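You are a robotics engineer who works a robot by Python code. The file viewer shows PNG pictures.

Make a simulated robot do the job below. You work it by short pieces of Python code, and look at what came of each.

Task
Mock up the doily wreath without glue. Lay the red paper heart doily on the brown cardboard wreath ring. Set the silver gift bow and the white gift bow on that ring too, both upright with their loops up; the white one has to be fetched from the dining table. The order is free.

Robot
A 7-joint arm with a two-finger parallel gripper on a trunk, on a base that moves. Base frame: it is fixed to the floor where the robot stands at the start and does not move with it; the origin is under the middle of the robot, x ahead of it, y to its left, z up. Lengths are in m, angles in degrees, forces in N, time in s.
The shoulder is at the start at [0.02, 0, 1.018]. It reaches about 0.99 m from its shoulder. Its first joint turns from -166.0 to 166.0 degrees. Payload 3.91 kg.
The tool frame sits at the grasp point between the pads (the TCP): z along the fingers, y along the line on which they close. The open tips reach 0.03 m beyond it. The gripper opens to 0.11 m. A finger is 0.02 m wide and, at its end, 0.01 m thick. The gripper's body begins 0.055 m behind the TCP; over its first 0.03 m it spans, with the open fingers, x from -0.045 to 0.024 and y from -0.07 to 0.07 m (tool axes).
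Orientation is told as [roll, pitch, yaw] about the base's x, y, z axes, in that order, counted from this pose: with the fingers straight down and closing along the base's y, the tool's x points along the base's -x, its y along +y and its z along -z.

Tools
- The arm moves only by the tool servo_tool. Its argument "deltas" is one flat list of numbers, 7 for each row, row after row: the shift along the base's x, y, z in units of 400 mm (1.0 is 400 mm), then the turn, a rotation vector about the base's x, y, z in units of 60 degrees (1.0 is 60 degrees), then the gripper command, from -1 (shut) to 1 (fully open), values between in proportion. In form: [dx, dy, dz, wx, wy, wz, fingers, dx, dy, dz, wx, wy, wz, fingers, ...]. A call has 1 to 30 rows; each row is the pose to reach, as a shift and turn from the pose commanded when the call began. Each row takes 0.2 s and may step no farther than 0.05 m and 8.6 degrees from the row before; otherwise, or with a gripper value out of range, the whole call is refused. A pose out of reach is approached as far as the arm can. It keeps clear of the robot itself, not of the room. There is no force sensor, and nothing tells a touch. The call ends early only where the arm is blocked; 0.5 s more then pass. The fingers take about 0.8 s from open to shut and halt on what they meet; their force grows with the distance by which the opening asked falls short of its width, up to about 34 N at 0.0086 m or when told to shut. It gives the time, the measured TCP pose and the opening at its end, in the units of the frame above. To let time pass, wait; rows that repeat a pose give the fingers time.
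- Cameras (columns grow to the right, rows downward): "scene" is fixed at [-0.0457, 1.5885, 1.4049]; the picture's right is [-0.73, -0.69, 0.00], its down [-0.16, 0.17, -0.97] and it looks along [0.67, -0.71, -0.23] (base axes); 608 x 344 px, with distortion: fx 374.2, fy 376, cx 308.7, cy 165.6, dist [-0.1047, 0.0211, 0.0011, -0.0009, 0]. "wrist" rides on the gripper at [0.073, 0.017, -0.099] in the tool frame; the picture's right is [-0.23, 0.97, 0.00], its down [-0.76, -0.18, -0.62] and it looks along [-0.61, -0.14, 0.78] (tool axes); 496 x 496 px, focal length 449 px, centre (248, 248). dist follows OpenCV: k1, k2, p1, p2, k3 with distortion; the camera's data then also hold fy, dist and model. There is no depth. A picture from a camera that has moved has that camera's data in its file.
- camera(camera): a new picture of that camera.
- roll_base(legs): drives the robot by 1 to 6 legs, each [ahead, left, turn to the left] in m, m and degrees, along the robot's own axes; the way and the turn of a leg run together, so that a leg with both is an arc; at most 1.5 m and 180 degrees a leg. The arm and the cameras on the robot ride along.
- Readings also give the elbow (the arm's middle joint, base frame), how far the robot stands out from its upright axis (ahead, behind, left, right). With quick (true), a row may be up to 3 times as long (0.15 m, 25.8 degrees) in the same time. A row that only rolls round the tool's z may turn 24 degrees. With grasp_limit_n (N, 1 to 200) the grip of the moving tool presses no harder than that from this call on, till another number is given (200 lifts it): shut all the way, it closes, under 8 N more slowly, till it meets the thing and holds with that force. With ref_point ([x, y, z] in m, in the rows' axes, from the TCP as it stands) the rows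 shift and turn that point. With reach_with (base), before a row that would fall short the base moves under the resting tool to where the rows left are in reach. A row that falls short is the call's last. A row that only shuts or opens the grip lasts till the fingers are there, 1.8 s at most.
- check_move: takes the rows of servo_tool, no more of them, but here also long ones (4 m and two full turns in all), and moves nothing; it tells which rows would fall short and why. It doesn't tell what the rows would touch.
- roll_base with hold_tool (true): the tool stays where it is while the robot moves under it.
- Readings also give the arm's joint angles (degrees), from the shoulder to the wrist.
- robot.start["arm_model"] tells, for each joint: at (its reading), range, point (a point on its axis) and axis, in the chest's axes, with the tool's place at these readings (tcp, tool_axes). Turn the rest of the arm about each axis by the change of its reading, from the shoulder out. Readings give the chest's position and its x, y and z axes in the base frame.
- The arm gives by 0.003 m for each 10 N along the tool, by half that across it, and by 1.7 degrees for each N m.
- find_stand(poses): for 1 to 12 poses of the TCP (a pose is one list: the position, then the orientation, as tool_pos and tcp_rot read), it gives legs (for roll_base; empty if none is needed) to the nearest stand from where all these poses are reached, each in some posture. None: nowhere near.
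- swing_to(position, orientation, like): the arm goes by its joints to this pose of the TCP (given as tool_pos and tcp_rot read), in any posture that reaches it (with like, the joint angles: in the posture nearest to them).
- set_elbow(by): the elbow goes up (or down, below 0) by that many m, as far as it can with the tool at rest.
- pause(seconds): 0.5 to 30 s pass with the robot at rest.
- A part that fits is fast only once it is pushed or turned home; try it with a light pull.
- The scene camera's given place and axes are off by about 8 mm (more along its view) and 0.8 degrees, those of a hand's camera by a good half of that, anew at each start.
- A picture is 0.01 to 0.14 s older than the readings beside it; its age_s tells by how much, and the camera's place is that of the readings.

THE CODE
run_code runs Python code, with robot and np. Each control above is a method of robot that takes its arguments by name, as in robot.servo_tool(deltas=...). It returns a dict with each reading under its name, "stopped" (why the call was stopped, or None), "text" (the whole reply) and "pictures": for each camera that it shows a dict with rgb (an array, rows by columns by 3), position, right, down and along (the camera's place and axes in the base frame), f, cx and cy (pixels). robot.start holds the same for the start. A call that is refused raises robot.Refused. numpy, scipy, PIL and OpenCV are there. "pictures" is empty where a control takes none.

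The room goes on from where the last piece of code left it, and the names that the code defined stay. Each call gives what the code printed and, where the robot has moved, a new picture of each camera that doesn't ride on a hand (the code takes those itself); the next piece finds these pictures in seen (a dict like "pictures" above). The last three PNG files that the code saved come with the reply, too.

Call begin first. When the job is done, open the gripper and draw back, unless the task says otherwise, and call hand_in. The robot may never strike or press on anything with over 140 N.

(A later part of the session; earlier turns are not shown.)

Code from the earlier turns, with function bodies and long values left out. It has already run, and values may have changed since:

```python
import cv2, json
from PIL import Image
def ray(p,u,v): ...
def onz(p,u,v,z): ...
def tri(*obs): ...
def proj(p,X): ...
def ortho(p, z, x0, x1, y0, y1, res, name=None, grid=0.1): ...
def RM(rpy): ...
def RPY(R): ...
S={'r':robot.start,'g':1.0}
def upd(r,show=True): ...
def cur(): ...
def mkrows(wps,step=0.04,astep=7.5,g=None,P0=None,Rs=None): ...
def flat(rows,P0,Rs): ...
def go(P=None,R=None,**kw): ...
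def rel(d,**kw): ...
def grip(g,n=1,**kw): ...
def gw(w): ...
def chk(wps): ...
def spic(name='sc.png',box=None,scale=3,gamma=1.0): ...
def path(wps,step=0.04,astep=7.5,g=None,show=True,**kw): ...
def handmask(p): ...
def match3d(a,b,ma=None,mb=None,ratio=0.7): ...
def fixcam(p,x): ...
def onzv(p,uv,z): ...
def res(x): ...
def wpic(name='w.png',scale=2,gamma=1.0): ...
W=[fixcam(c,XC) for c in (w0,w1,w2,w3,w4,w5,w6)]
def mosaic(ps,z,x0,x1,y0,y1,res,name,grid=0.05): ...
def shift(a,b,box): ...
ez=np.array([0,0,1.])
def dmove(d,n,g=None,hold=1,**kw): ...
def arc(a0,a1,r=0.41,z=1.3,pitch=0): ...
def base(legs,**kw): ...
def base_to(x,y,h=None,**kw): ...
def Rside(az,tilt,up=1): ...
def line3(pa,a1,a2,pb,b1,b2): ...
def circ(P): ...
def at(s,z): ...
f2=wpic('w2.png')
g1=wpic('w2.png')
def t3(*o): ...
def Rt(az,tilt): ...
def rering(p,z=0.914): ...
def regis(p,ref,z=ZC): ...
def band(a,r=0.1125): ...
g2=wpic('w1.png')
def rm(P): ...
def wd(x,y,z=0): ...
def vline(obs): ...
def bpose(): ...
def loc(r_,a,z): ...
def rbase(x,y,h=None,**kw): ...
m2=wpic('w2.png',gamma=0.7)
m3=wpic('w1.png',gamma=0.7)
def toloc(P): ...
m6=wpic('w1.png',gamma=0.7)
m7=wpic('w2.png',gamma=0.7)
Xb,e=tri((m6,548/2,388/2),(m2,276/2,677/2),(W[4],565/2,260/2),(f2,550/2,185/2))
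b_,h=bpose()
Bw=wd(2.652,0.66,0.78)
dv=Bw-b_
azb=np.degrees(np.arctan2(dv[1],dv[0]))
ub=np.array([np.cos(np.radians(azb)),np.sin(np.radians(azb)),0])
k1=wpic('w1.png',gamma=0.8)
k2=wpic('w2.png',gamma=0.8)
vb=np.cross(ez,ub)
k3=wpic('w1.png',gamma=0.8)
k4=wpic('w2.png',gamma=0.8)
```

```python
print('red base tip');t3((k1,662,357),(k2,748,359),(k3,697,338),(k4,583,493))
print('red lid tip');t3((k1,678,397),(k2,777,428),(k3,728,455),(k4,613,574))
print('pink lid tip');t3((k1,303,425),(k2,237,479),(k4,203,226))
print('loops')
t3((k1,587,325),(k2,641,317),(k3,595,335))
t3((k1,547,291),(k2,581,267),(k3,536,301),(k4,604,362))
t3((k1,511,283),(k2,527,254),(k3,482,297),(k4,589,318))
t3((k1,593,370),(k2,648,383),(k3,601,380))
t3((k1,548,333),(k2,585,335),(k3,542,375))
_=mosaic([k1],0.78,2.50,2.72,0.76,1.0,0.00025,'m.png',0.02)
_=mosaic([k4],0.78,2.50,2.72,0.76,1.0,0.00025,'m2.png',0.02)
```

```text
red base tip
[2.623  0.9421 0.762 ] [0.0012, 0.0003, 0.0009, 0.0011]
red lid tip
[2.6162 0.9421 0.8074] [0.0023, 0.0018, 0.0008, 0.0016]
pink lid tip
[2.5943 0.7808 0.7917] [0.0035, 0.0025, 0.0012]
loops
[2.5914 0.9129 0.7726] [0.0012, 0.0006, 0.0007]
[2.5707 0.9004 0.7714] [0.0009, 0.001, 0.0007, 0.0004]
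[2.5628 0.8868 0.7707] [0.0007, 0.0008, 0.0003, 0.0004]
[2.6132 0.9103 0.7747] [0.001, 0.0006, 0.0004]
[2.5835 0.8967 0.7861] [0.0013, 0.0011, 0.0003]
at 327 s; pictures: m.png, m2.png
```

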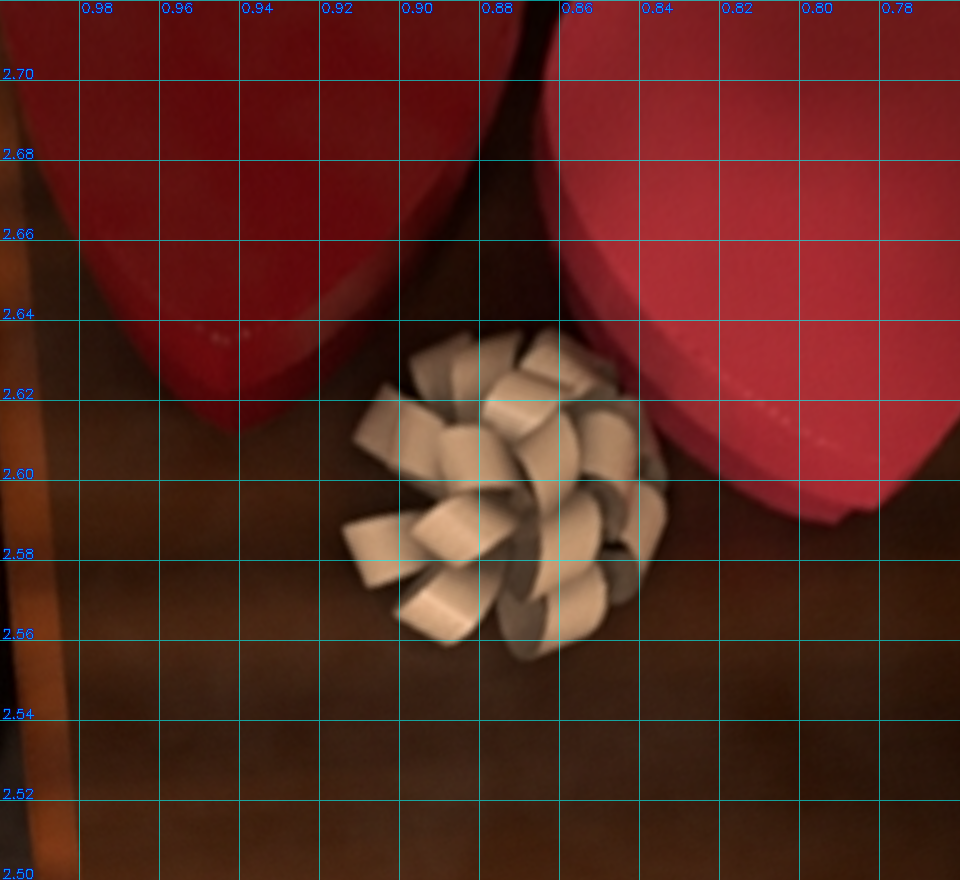

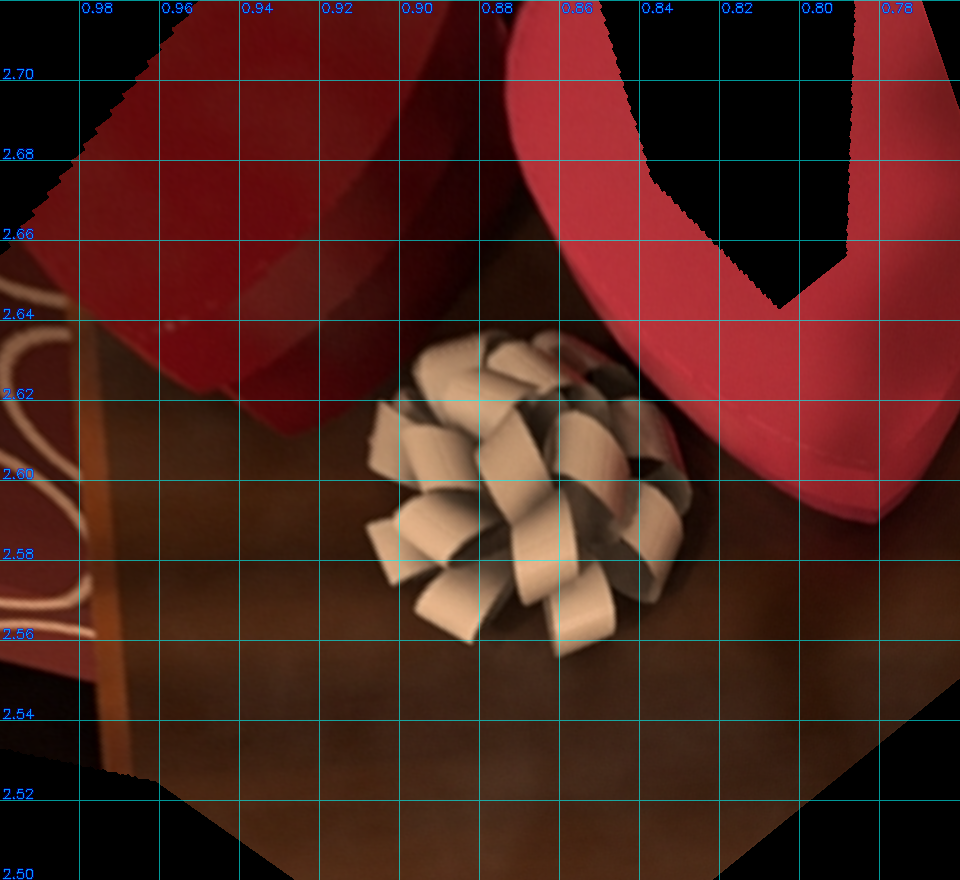

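```python
B2=np.array([2.598,0.8735,0.0]);az2=-10
u2=np.array([np.cos(np.radians(az2)),np.sin(np.radians(az2)),0]);v2=np.cross(ez,u2)
R2=Rt(az2,25);G2=B2-0.013*u2+ez*0.7948
im=np.ascontiguousarray(cv2.resize(k1['rgb'],None,fx=4,fy=4,interpolation=cv2.INTER_CUBIC))
im=(255*(im/255.)**0.6).astype(np.uint8)
for sgn in (1,-1):
    pts=[G2+R2@np.array([x,sgn*y,0.03]) for x,y in [(-.01,.047),(-.01,.057),(.01,.057),(.01,.047)]]
    pts=np.array(pts);pts[:,2]=0.76
    cv2.polylines(im,[(proj(k1,pts)*4).astype(np.int32)],True,(0,255,0),1)
t=np.linspace(0,6.3,50);cv2.polylines(im,[(proj(k1,np.c_[B2[0]+.041*np.cos(t),B2[1]+.041*np.sin(t),0.773+0*t])*4).astype(np.int32)],True,(0,255,255),1)
Image.fromarray(im[400:1200,500:1500]).save('m.png')
chk([(G2-0.03*u2+ez*0.07,R2),(G2-0.02*u2,R2),(G2,R2)])
go(G2-0.03*u2+ez*0.07,R2,g=gw(0.096))
go(G2-0.02*u2+ez*0.004,R2,step=0.012)
k5=wpic('w1.png',gamma=0.7)
```

```text
every row is in reach
t 329.0 pos [2.5562, 0.8804, 0.8648] rot [0.0, -25.2, -10.3] w 0.096 q [6.5, 54.1, 14.1, 66.3, -12.0, 36.0, -2.2] elb [2.1139, 0.9803, 1.2073] base [1.7949, 1.1242, -20.1]  
t 330.7 pos [2.5661, 0.8791, 0.7986] rot [-0.1, -25.0, -9.7] w 0.096 q [5.6, 60.9, 13.3, 63.3, -12.5, 32.2, -2.8] elb [2.1324, 0.9732, 1.1668] base [1.7949, 1.1242, -20.1]
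at 331 s; pictures: scene, m.png, w1.png
```

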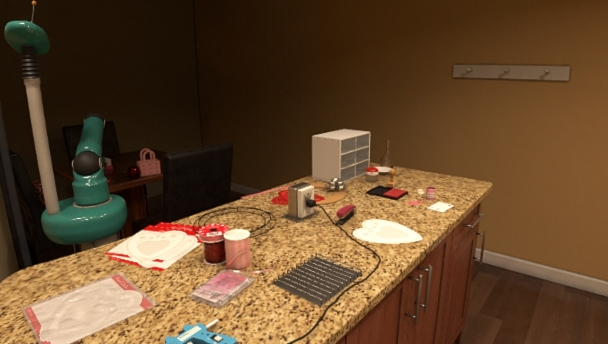

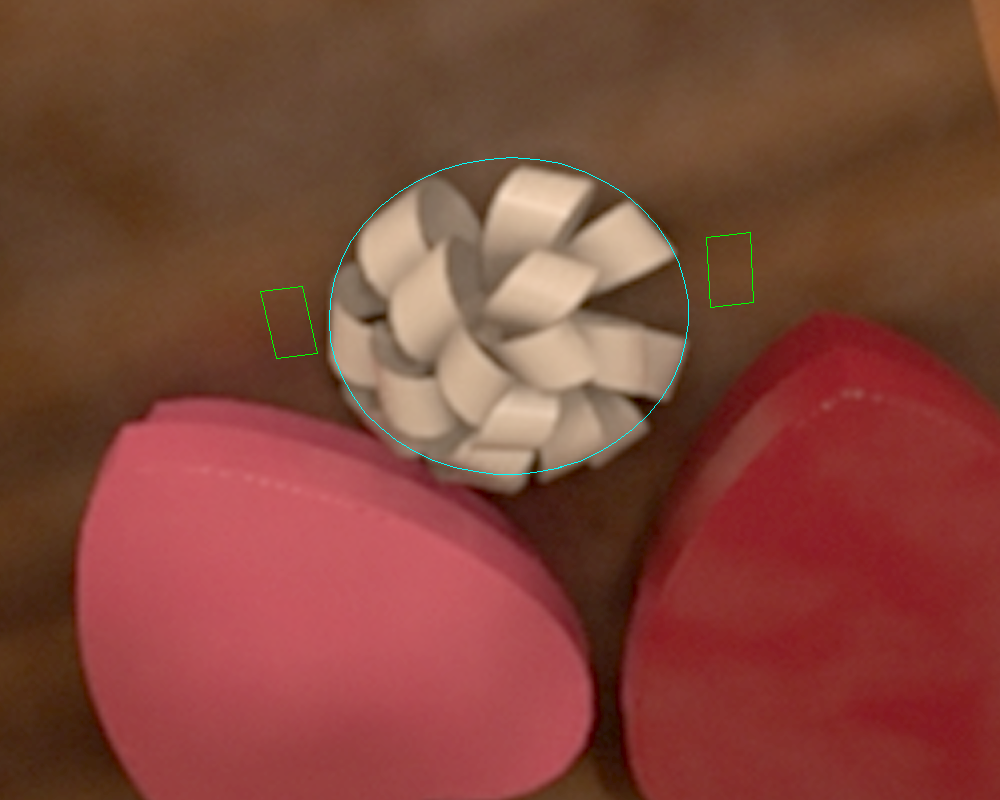

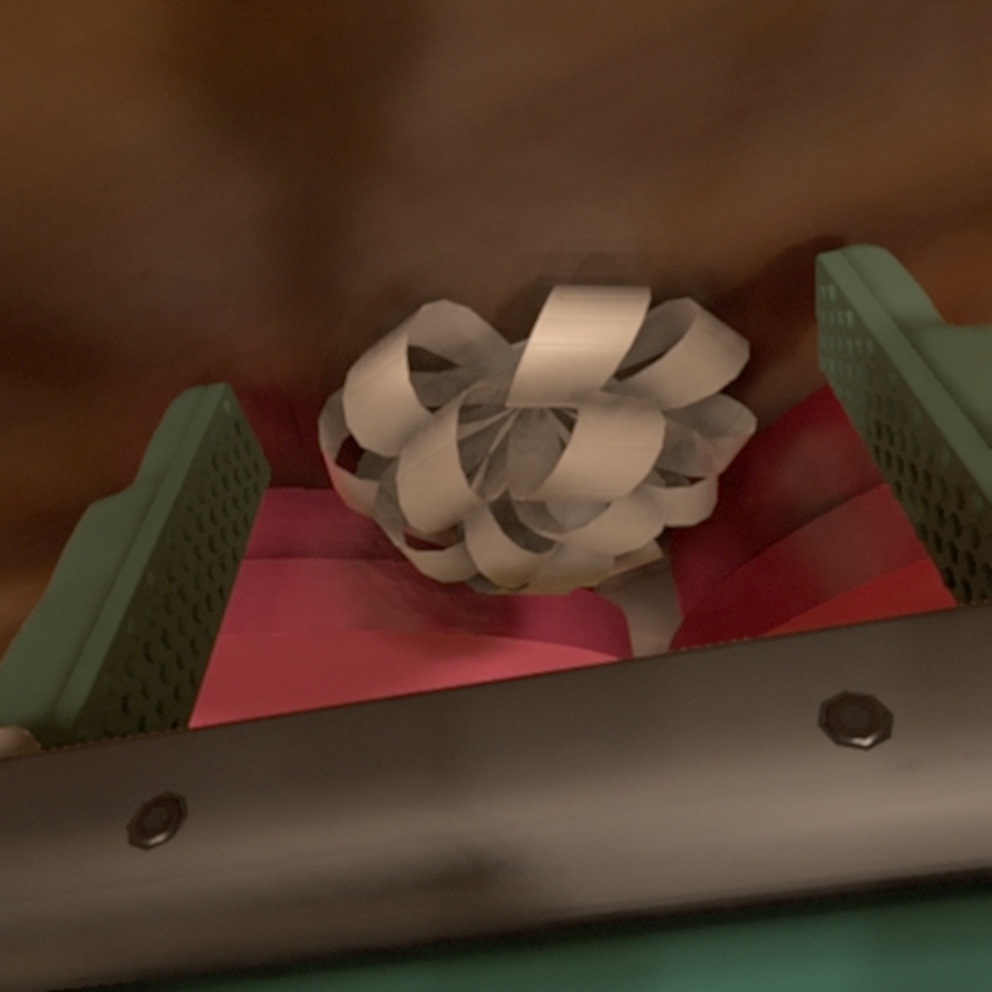

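```python
go(G2+0.002*u2,R2,step=0.005)
k6=wpic('w1.png',gamma=0.7)
grip(-1,grasp_limit_n=4)
grip(-1,3)
Gw=cur()
k7=wpic('w2.png',gamma=0.7)
```

```text
t 332.1 pos [2.5854, 0.8748, 0.7956] rot [0.0, -25.0, -10.2] w 0.096 q [4.4, 64.9, 13.1, 55.7, -12.4, 35.7, -2.7] elb [2.1438, 0.9784, 1.1446] base [1.7949, 1.1242, -20.1]  
t 334.0 pos [2.5855, 0.8747, 0.7955] rot [-0.1, -25.0, -10.2] w 0.08 q [4.4, 64.9, 13.1, 55.8, -12.4, 35.6, -2.7] elb [2.1455, 0.9788, 1.1445] base [1.7949, 1.1242, -20.1]  
t 334.7 pos [2.5855, 0.8747, 0.7955] rot [-0.1, -25.0, -10.2] w 0.08 q [4.4, 64.9, 13.1, 55.8, -12.4, 35.6, -2.7] elb [2.1455, 0.9788, 1.1445] base [1.7949, 1.1242, -20.1]
at 335 s; pictures: scene, w1.png, w2.png
```

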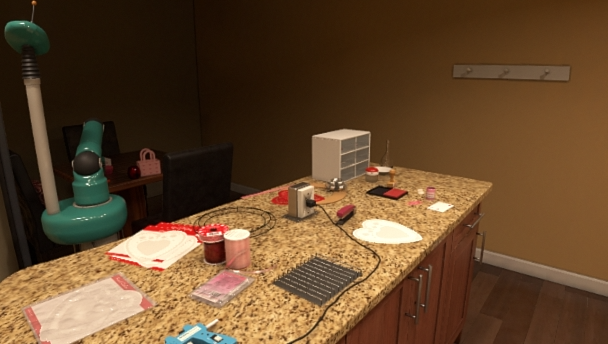

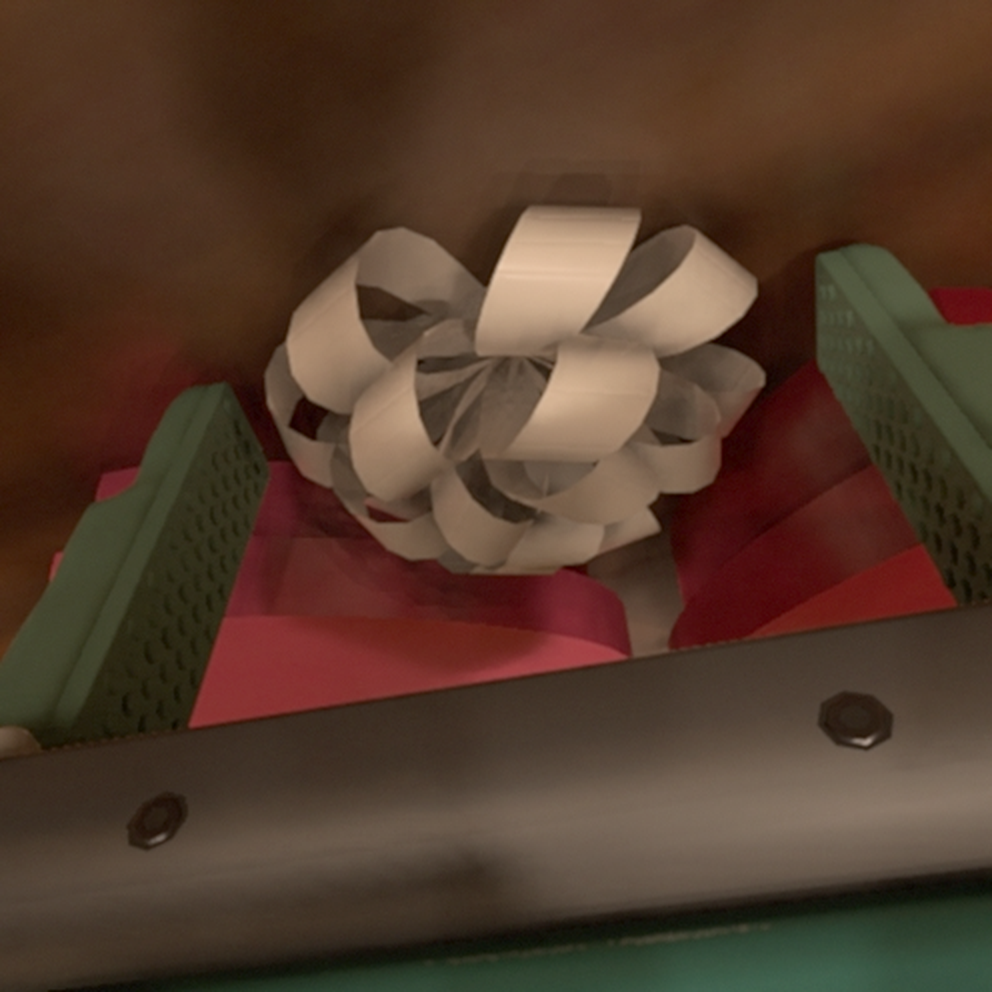

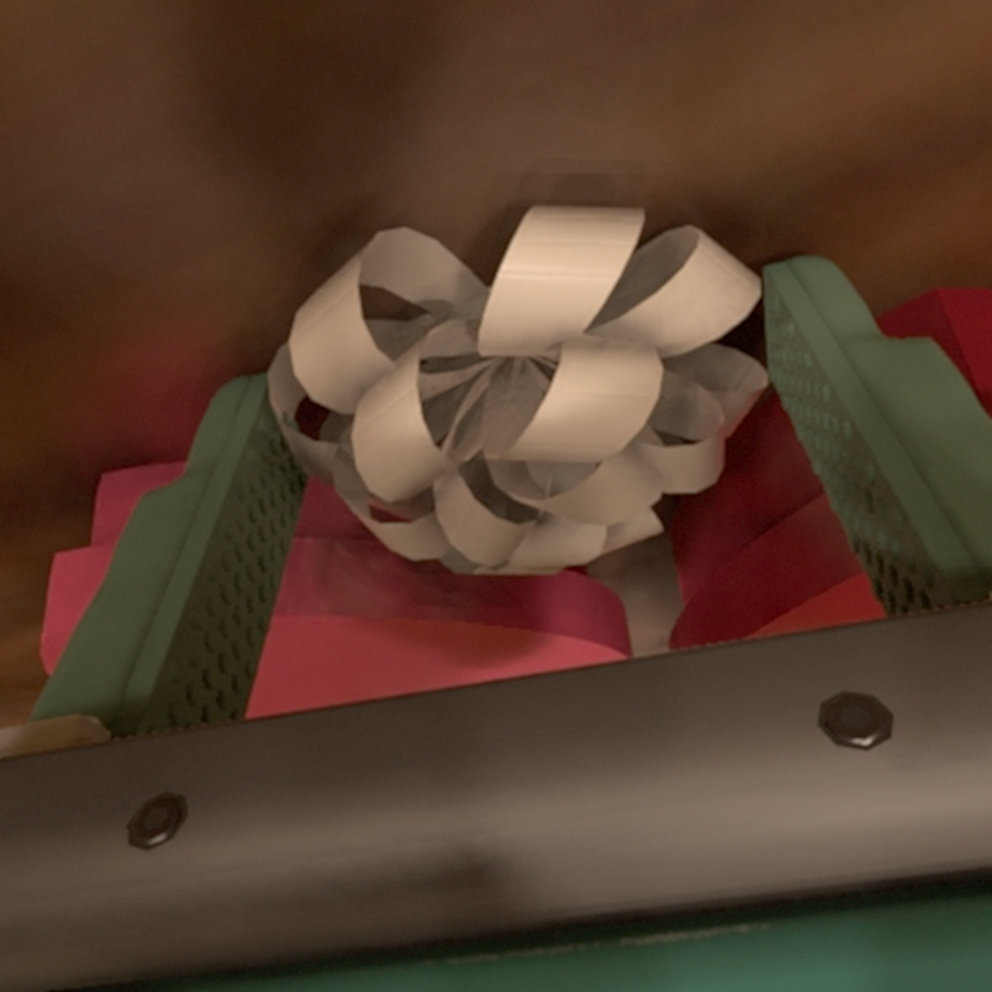

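```python
dmove(-0.008*u2+ez*0.006,3,hold=0)
dmove(-0.01*u2+ez*0.03,5)
robot.pause(seconds=2)
k8=wpic('w1.png',gamma=0.7)
print(shift(k7,k8,(190,130,330,250)),S['r']['gripper_width'])
```

```text
t 335.6 pos [2.5779, 0.8768, 0.7998] rot [-0.1, -25.0, -10.2] w 0.08 q [4.8, 63.1, 13.1, 58.5, -12.3, 34.7, -2.6] elb [2.1383, 0.976, 1.1558] base [1.7949, 1.1242, -20.1]  
t 337.2 pos [2.568, 0.8794, 0.8294] rot [0.0, -25.0, -10.2] w 0.08 q [5.4, 58.8, 13.3, 62.4, -11.9, 35.2, -2.5] elb [2.1249, 0.9761, 1.1818] base [1.7949, 1.1242, -20.1]  
[ 0.0342 -0.269 ] 0.08
at 339 s; pictures: scene, w1.png
```

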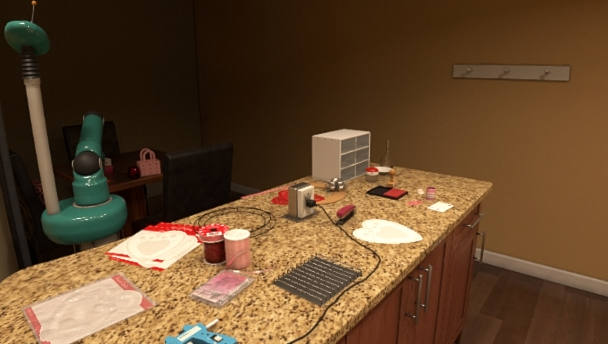

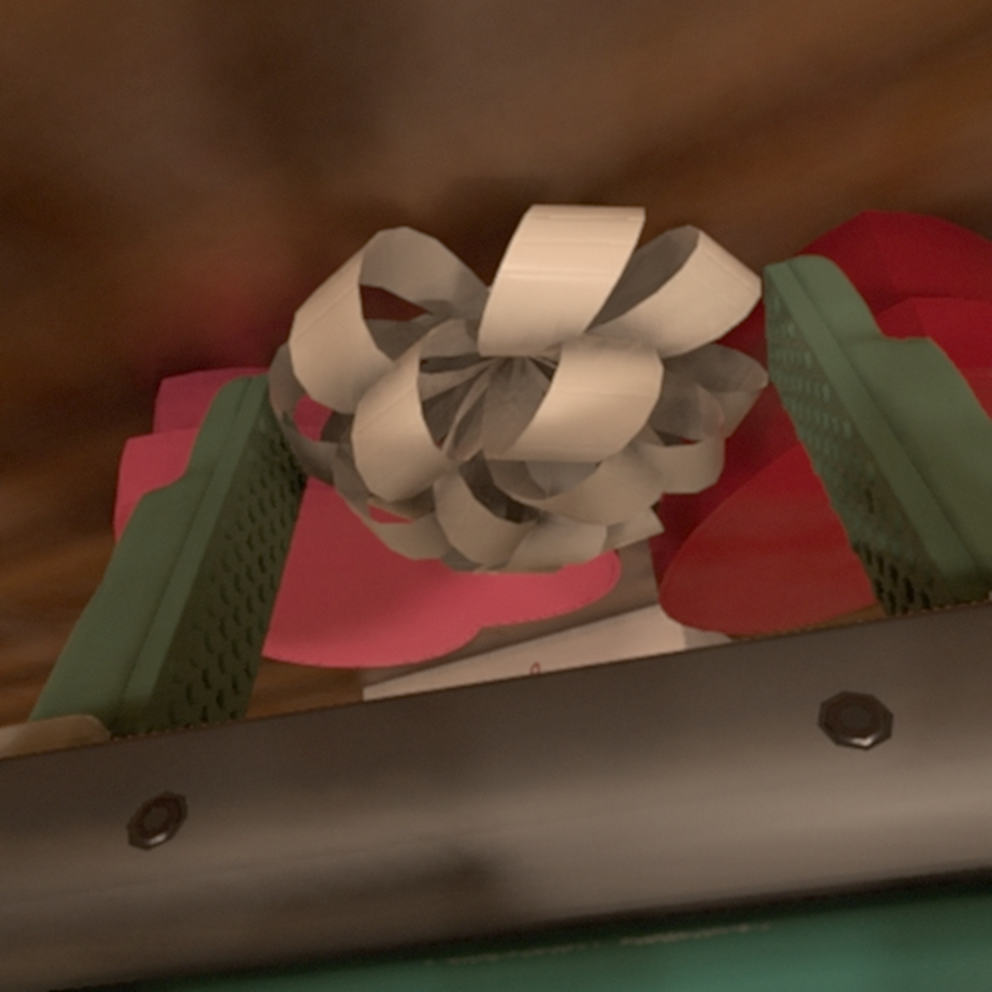

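```python
dmove(-0.05*u2,3)
rows=[]
for d in [(0,0,.02),(0,0,0),(0,0,.02),(0,0,0),(-.02,0,0),(0,0,0),(0,.02,0),(0,0,0),(0,0,0)]: rows+=[d[0]/.4,d[1]/.4,d[2]/.4,0,0,0,-1]
upd(robot.servo_tool(deltas=rows))
robot.pause(seconds=4)
k9=wpic(None);print(shift(k7,k9,(190,130,330,250)))
rel([0,0,0.12])
h=bpose()[1]
go(loc(0.5,0,1.22),Rt(h,25),step=0.03)
k9=wpic('w1.png',gamma=0.7);print(shift(k7,k9,(190,130,330,250)))
```

```text
t 340.5 pos [2.5193, 0.8867, 0.8307] rot [-0.1, -25.0, -10.2] w 0.08 q [7.3, 51.1, 13.0, 77.3, -11.7, 28.0, -1.9] elb [2.0976, 0.9808, 1.2246] base [1.7949, 1.1242, -20.1]  
t 342.5 pos [2.52, 0.8873, 0.8302] rot [-0.1, -25.0, -10.2] w 0.08 q [7.2, 51.1, 12.9, 77.2, -11.4, 28.1, -2.3] elb [2.0976, 0.9808, 1.2246] base [1.7949, 1.1242, -20.1]  
[ 0.0564 -0.4767]
t 347.5 pos [2.5189, 0.8872, 0.9508] rot [-0.1, -25.0, -10.2] w 0.0797 q [9.4, 42.4, 16.6, 74.5, -11.4, 39.8, -2.1] elb [2.0635, 0.9856, 1.2736] base [1.7949, 1.1242, -20.1]  
t 350.5 pos [2.2655, 0.9525, 1.2193] rot [0.3, -25.0, -19.8] w 0.0802 q [17.8, -7.2, 15.7, 101.7, 3.6, 60.3, -3.3] elb [1.8083, 1.1335, 1.4008] base [1.795, 1.1242, -20.1]  
[-0.124  -0.2802]
at 350 s; pictures: scene, w1.png
```

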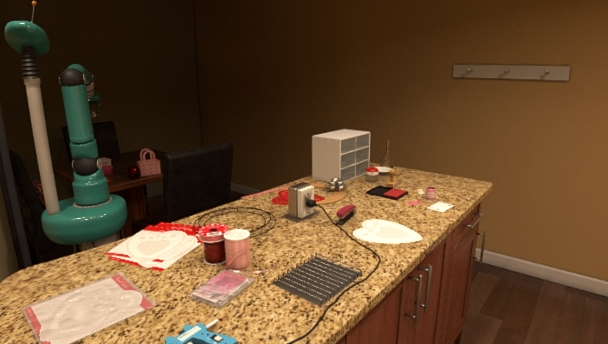

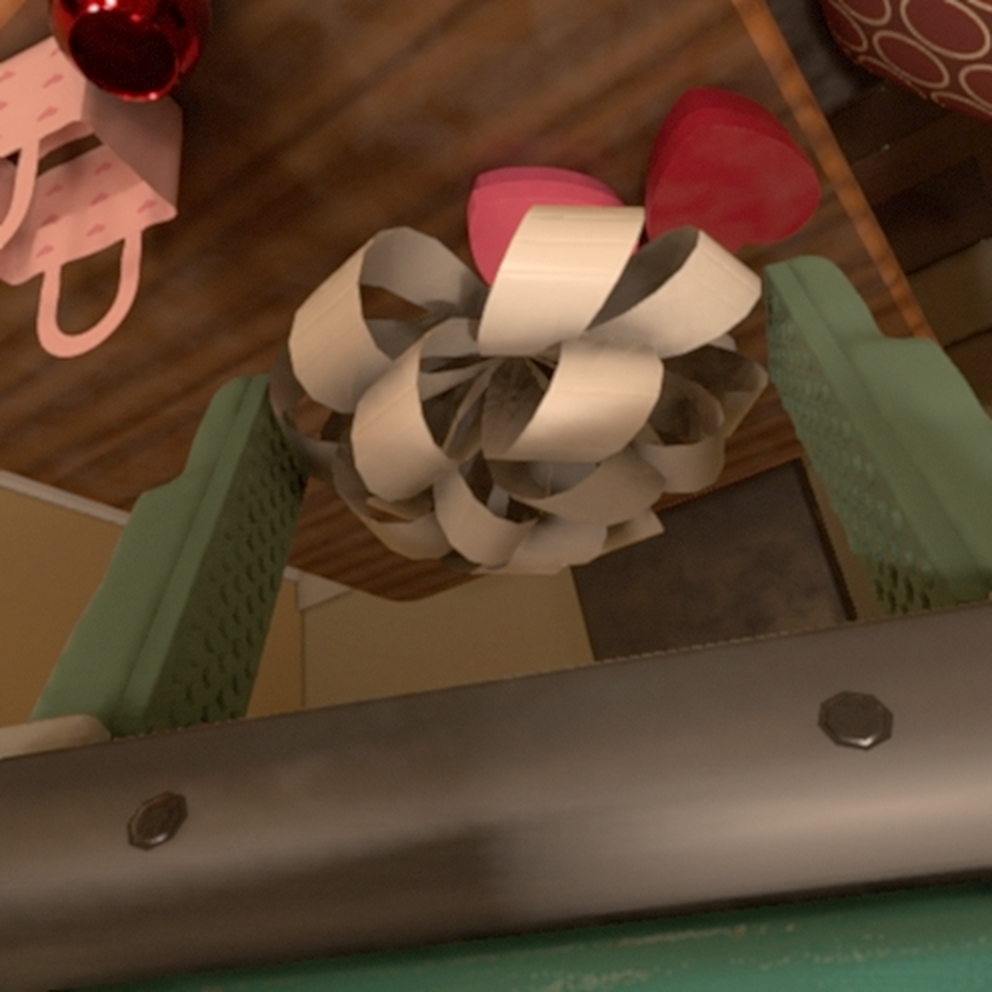

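```python
rbase(1.78,0.985)
rbase(1.61,1.02)
base([[0,0,(4.7-90)-bpose()[1]]])
h=bpose()[1]
path([(loc(0.5,a,1.22),Rt(h+a,25)) for a in (-15,-30,-42)],step=0.03)
k9=wpic('w1.png');print(shift(k7,k9,(190,130,330,250)),rm(bpose()[0]))
```

```text
t 352.9 pos [2.1634, 0.9569, 1.2198] rot [0.2, -24.9, -20.2] w 0.08 q [17.8, -7.2, 15.8, 101.7, 3.3, 60.3, -2.6] elb [1.7089, 1.1352, 1.3971] base [1.6911, 1.1285, -20.1]  
[0.524, 0.322, 0.372, 0.373]
room [1.7779 0.9861 0.    ] -24.8
t 356.3 pos [1.9943, 0.9766, 1.2194] rot [0.2, -24.9, -20.2] w 0.08 q [17.8, -7.2, 15.8, 101.7, 3.3, 60.3, -2.6] elb [1.5379, 1.1617, 1.3996] base [1.5215, 1.1482, -20.3]  
[0.523, 0.322, 0.372, 0.372]
room [1.6105 1.0197 0.    ] -25.0
t 363.8 pos [1.564, 0.6495, 1.2188] rot [0.3, -25.0, -85.2] w 0.08 q [17.8, -7.3, 15.8, 101.7, 3.3, 60.3, -2.6] elb [1.5371, 1.1375, 1.3983] base [1.5221, 1.1516, -85.2]  
[0.523, 0.324, 0.373, 0.372]
t 367.1 pos [1.2204, 0.7528, 1.2203] rot [0.0, -25.0, -127.3] w 0.08 q [36.0, -6.6, -7.4, 101.1, -0.3, 60.5, -1.3] elb [1.5204, 1.1359, 1.3978] base [1.5221, 1.1516, -85.2]  
[-0.1634  0.2291] [1.6113 1.023  0.    ]
at 367 s; pictures: scene, w1.png
```

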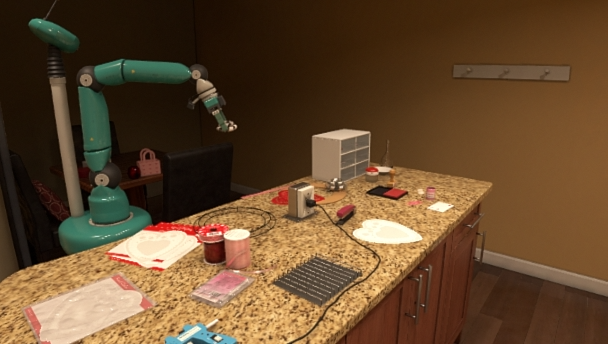

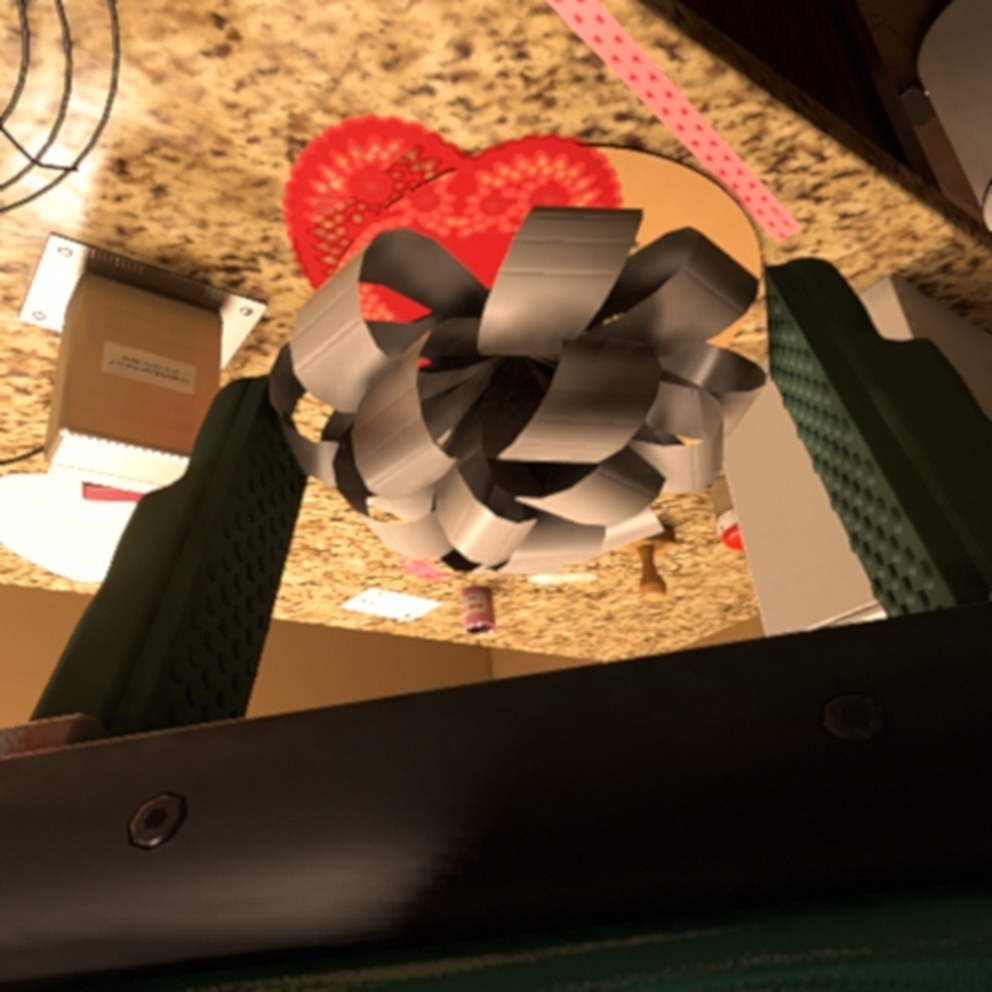

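```python
rbase(1.56,0.92)
az3=-130;u3=np.array([np.cos(np.radians(az3)),np.sin(np.radians(az3)),0]);v3=np.cross(ez,u3)
go([1.06,0.50,1.14],Rt(az3,8),step=0.03)
p1=wpic('w1.png')
go([1.07,0.46,1.06],Rt(az3,12),step=0.03)
p2=wpic('w2.png')
regis(p1,g2);regis(p1,g1);regis(p2,g2)
_=mosaic([p1],0.914,0.85,1.25,0.25,0.72,0.0005,'m.png')
```

```text
t 369.6 pos [1.1786, 0.6465, 1.2215] rot [-0.1, -25.0, -127.2] w 0.08 q [36.0, -6.7, -7.4, 101.3, -0.4, 60.4, -1.3] elb [1.4823, 1.0297, 1.4022] base [1.4817, 1.0407, -85.1]  
[0.418, 0.318, 0.372, 0.387]
room [1.562  0.9158 0.    ] -89.8
t 372.2 pos [1.0602, 0.5007, 1.1387] rot [-0.1, -8.1, -130.1] w 0.08 q [39.1, 33.3, -8.6, 58.4, 4.8, 80.5, -1.5] elb [1.3394, 0.8278, 1.3123] base [1.4816, 1.0409, -85.1]  
t 373.2 pos [1.0684, 0.459, 1.0611] rot [0.1, -11.9, -130.1] w 0.08 q [36.2, 36.4, -8.2, 65.1, 4.8, 67.1, 1.3] elb [1.3444, 0.8053, 1.3006] base [1.4816, 1.0409, -85.1]  
35 [-0.0007 -0.0004  0.    ] [0.0002 0.0002 0.    ]
28 [ 0.0005 -0.0011  0.    ] [0.0014 0.0004 0.    ]
38 [ 0.0004 -0.0007  0.    ] [0.0002 0.0002 0.    ]
at 373 s; pictures: scene, w1.png, w2.png, m.png
```

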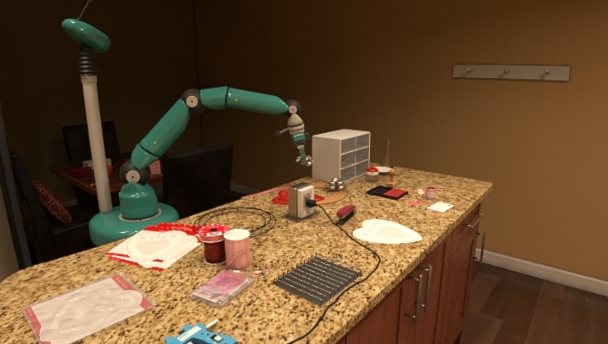

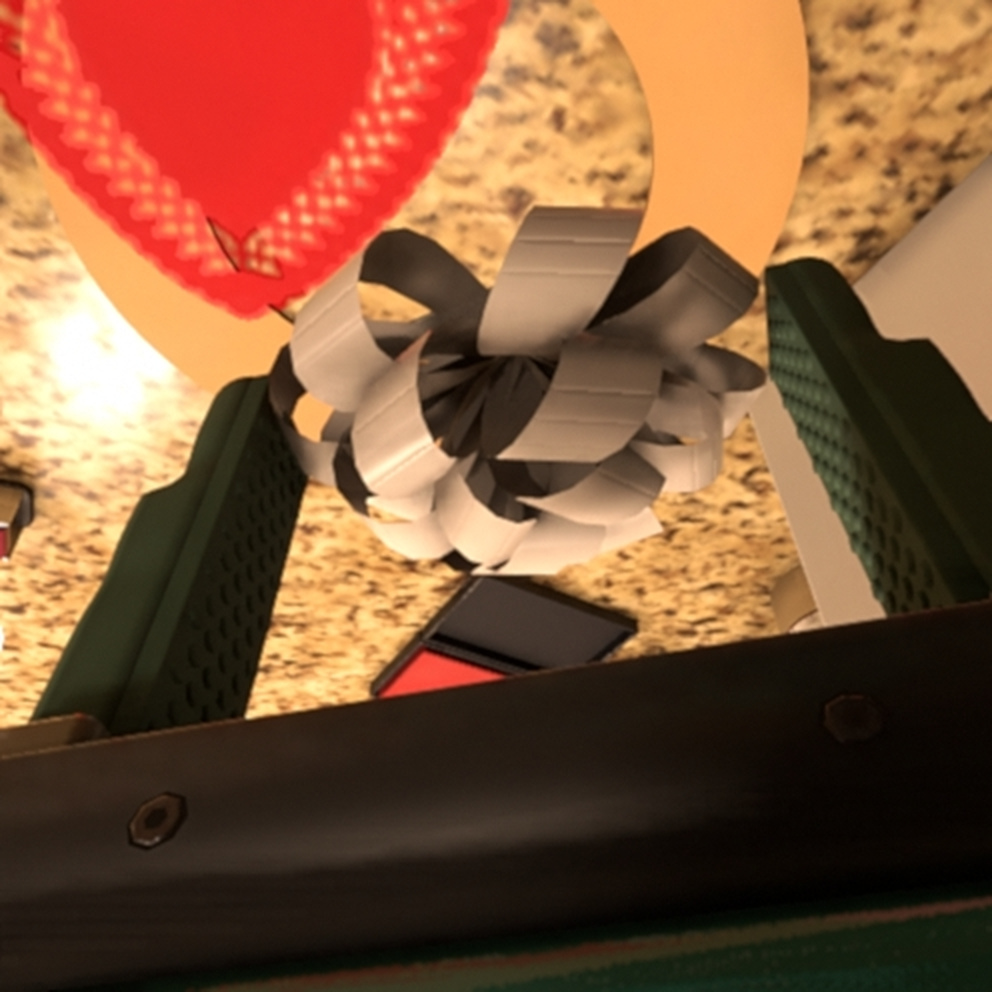

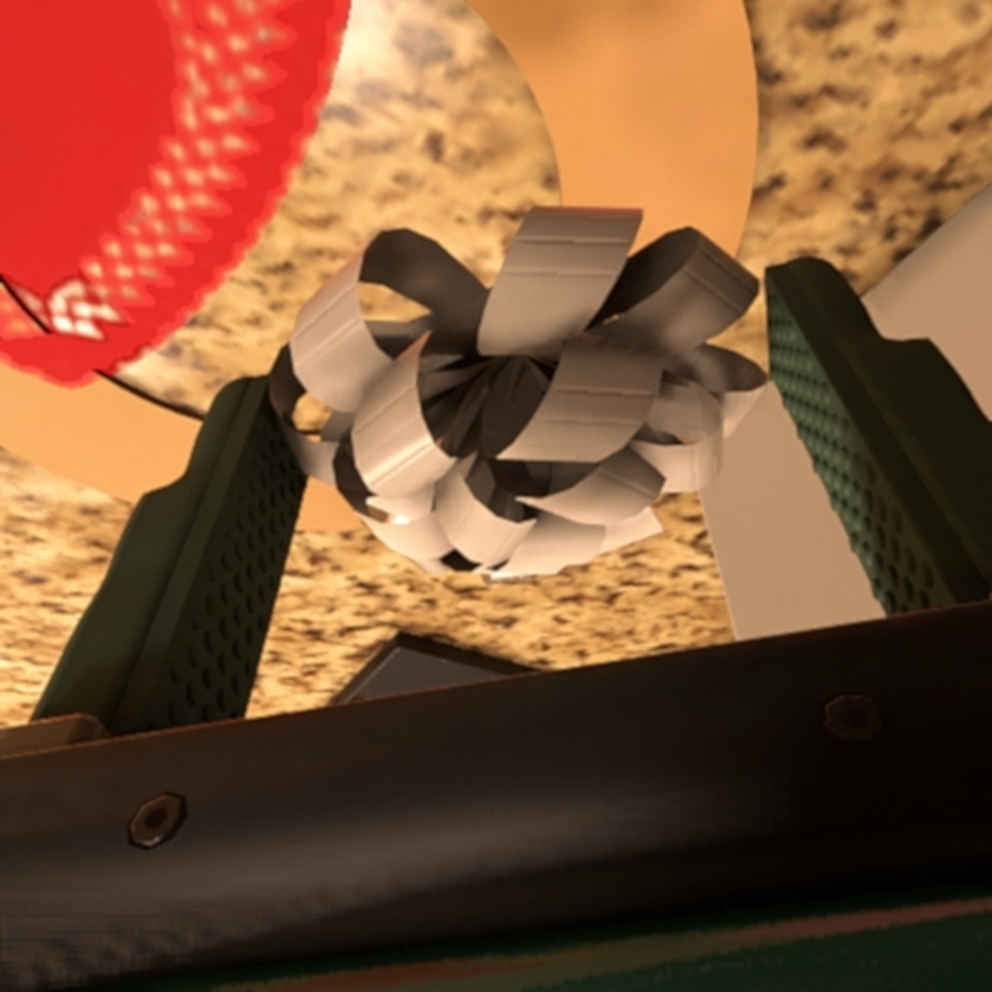

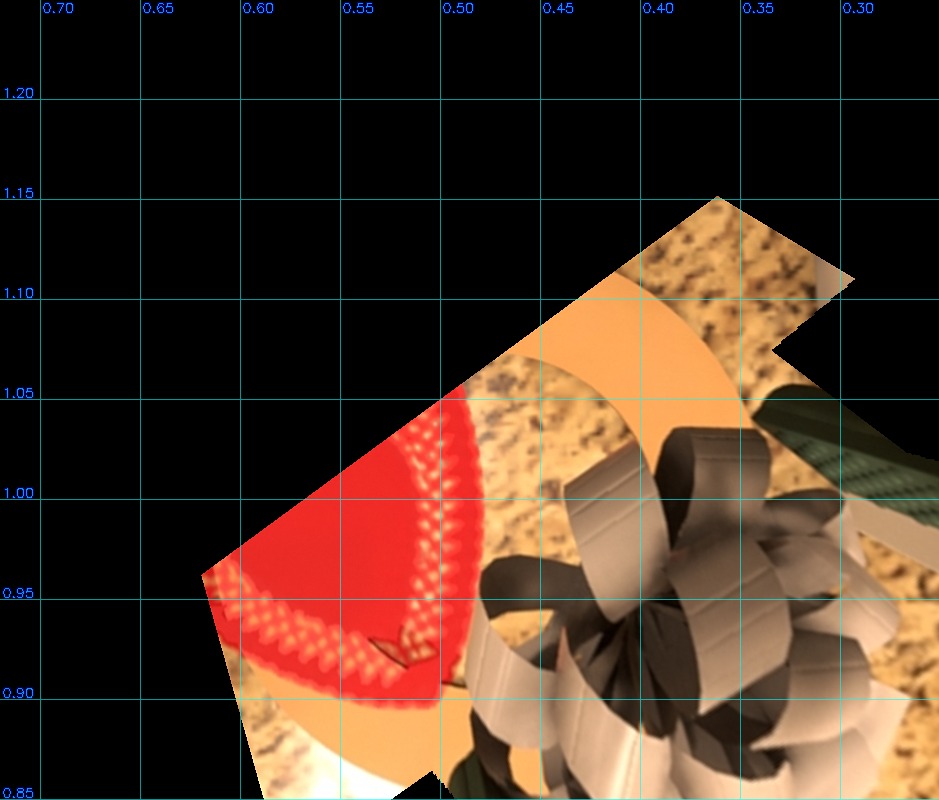

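```python
outer=[(742,3),(758,110),(750,200),(738,255)];inner=[(468,2),(530,90),(560,195)]
C=np.array([0.987,0.4745,0])
print([round(np.linalg.norm((onz(p2,a/2,b/2,0.914)-C)[:2]),4) for a,b in outer+inner])
R3=Rt(az3,25)
P3=band(324,0.1125)-0.0135*u3+ez*0.9495
print(P3)
chk([(P3+ez*0.05,R3),(P3,R3)])
path([(P3+ez*0.06,R3),(P3+ez*0.02,R3)],step=0.015)
p3=wpic('w1.png')
s1=spic('sc.png',(240,120,380,220),7)
```

```text
[np.float64(0.1423), np.float64(0.1423), np.float64(0.1417), np.float64(0.1422), np.float64(0.0884), np.float64(0.0872), np.float64(0.0863)]
[1.0867 0.4187 0.9495]
every row is in reach
t 375.1 pos [1.0876, 0.419, 0.9698] rot [-0.2, -25.1, -130.0] w 0.08 q [31.1, 37.1, -9.0, 79.7, 3.2, 38.8, 5.7] elb [1.3595, 0.7924, 1.2996] base [1.4816, 1.0409, -85.1]
at 375 s; pictures: scene, w1.png, sc.png
```

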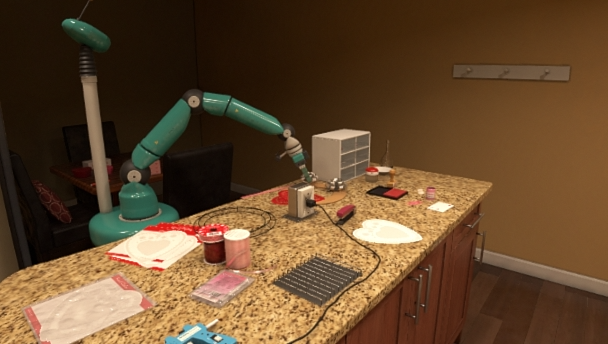

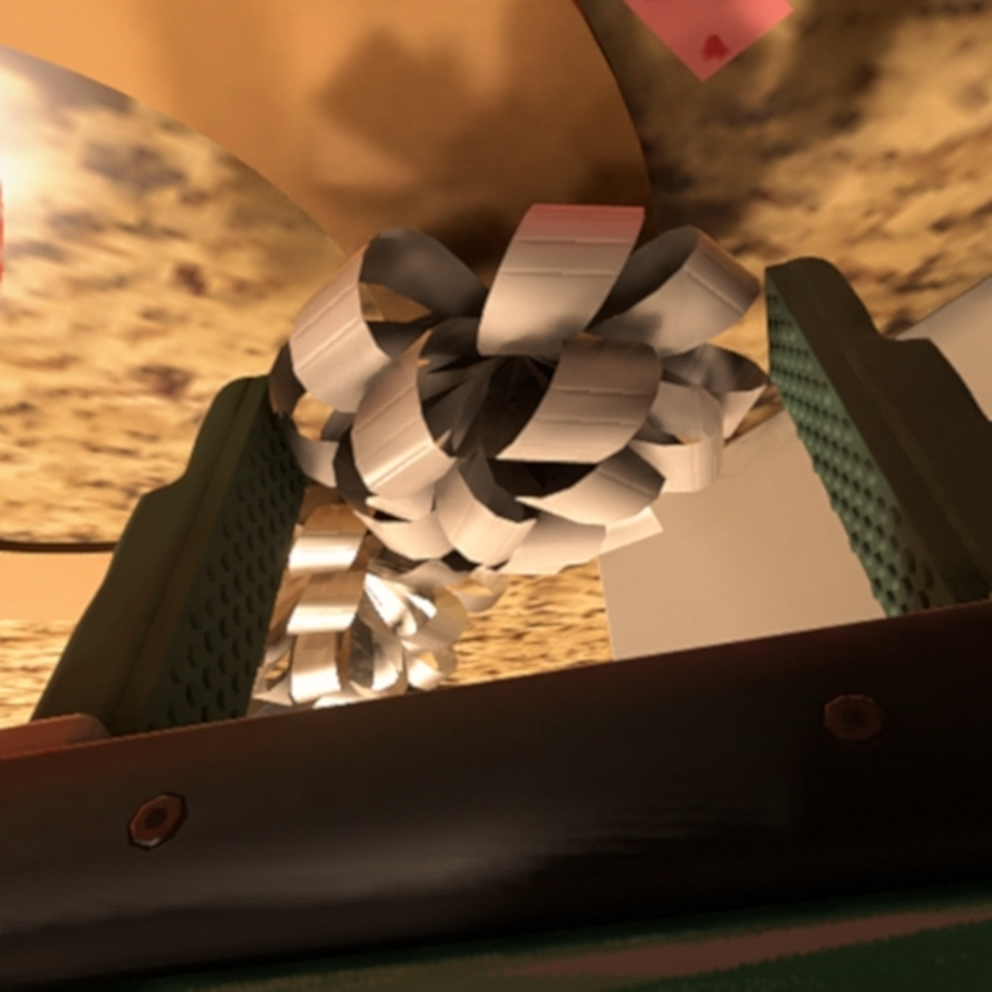

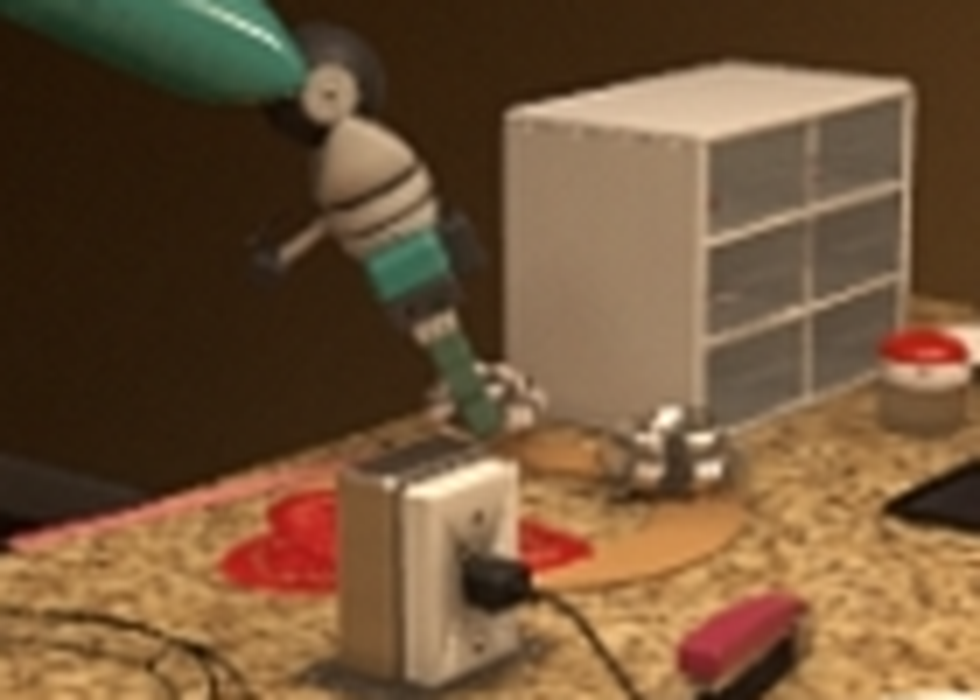

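```python
print([round(np.linalg.norm((onz(p3,a/2,b/2,0.914)-C)[:2]),4) for a,b in [(575,2),(635,120),(650,190),(130,98),(270,185),(345,250)]])
P3=band(324,0.1135)-0.0135*u3+ez*0.9495
go(P3+ez*0.006,R3,step=0.006)
dmove(P3-cur()[0],3)
p4=wpic('w1.png');print(shift(p3,p4,(190,130,330,250)))
rows=[]
for w_ in [0.080,0.083,0.086,0.09,0.095,0.10,0.10,0.10]: rows+=[0,0,0,0,0,0,gw(w_)]
S['g']=gw(0.10)
upd(robot.servo_tool(deltas=rows))
p5=wpic('w2.png');print(shift(p4,p5,(190,130,330,250)))
```

```text
[np.float64(0.143), np.float64(0.1428), np.float64(0.1417), np.float64(0.0883), np.float64(0.0875), np.float64(0.0879)]
t 376.2 pos [1.0879, 0.4173, 0.9555] rot [-0.2, -25.1, -129.9] w 0.08 q [31.1, 38.1, -8.9, 80.0, 3.4, 37.5, 5.7] elb [1.3597, 0.7864, 1.2904] base [1.4816, 1.0409, -85.1]  
t 377.8 pos [1.0869, 0.4169, 0.9495] rot [-0.2, -25.1, -129.9] w 0.08 q [31.2, 38.5, -8.9, 80.5, 3.4, 36.7, 5.6] elb [1.3565, 0.7862, 1.2904] base [1.4816, 1.0409, -85.1]  
[0.1109 0.549 ]
t 379.6 pos [1.0869, 0.4171, 0.9496] rot [0.2, -25.0, -129.6] w 0.0997 q [31.7, 38.4, -8.3, 80.6, 3.8, 36.5, 4.8] elb [1.357, 0.7859, 1.2913] base [1.4816, 1.0409, -85.1]  
[ 1.6227 -0.6813]
at 380 s; pictures: scene, w1.png, w2.png
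```

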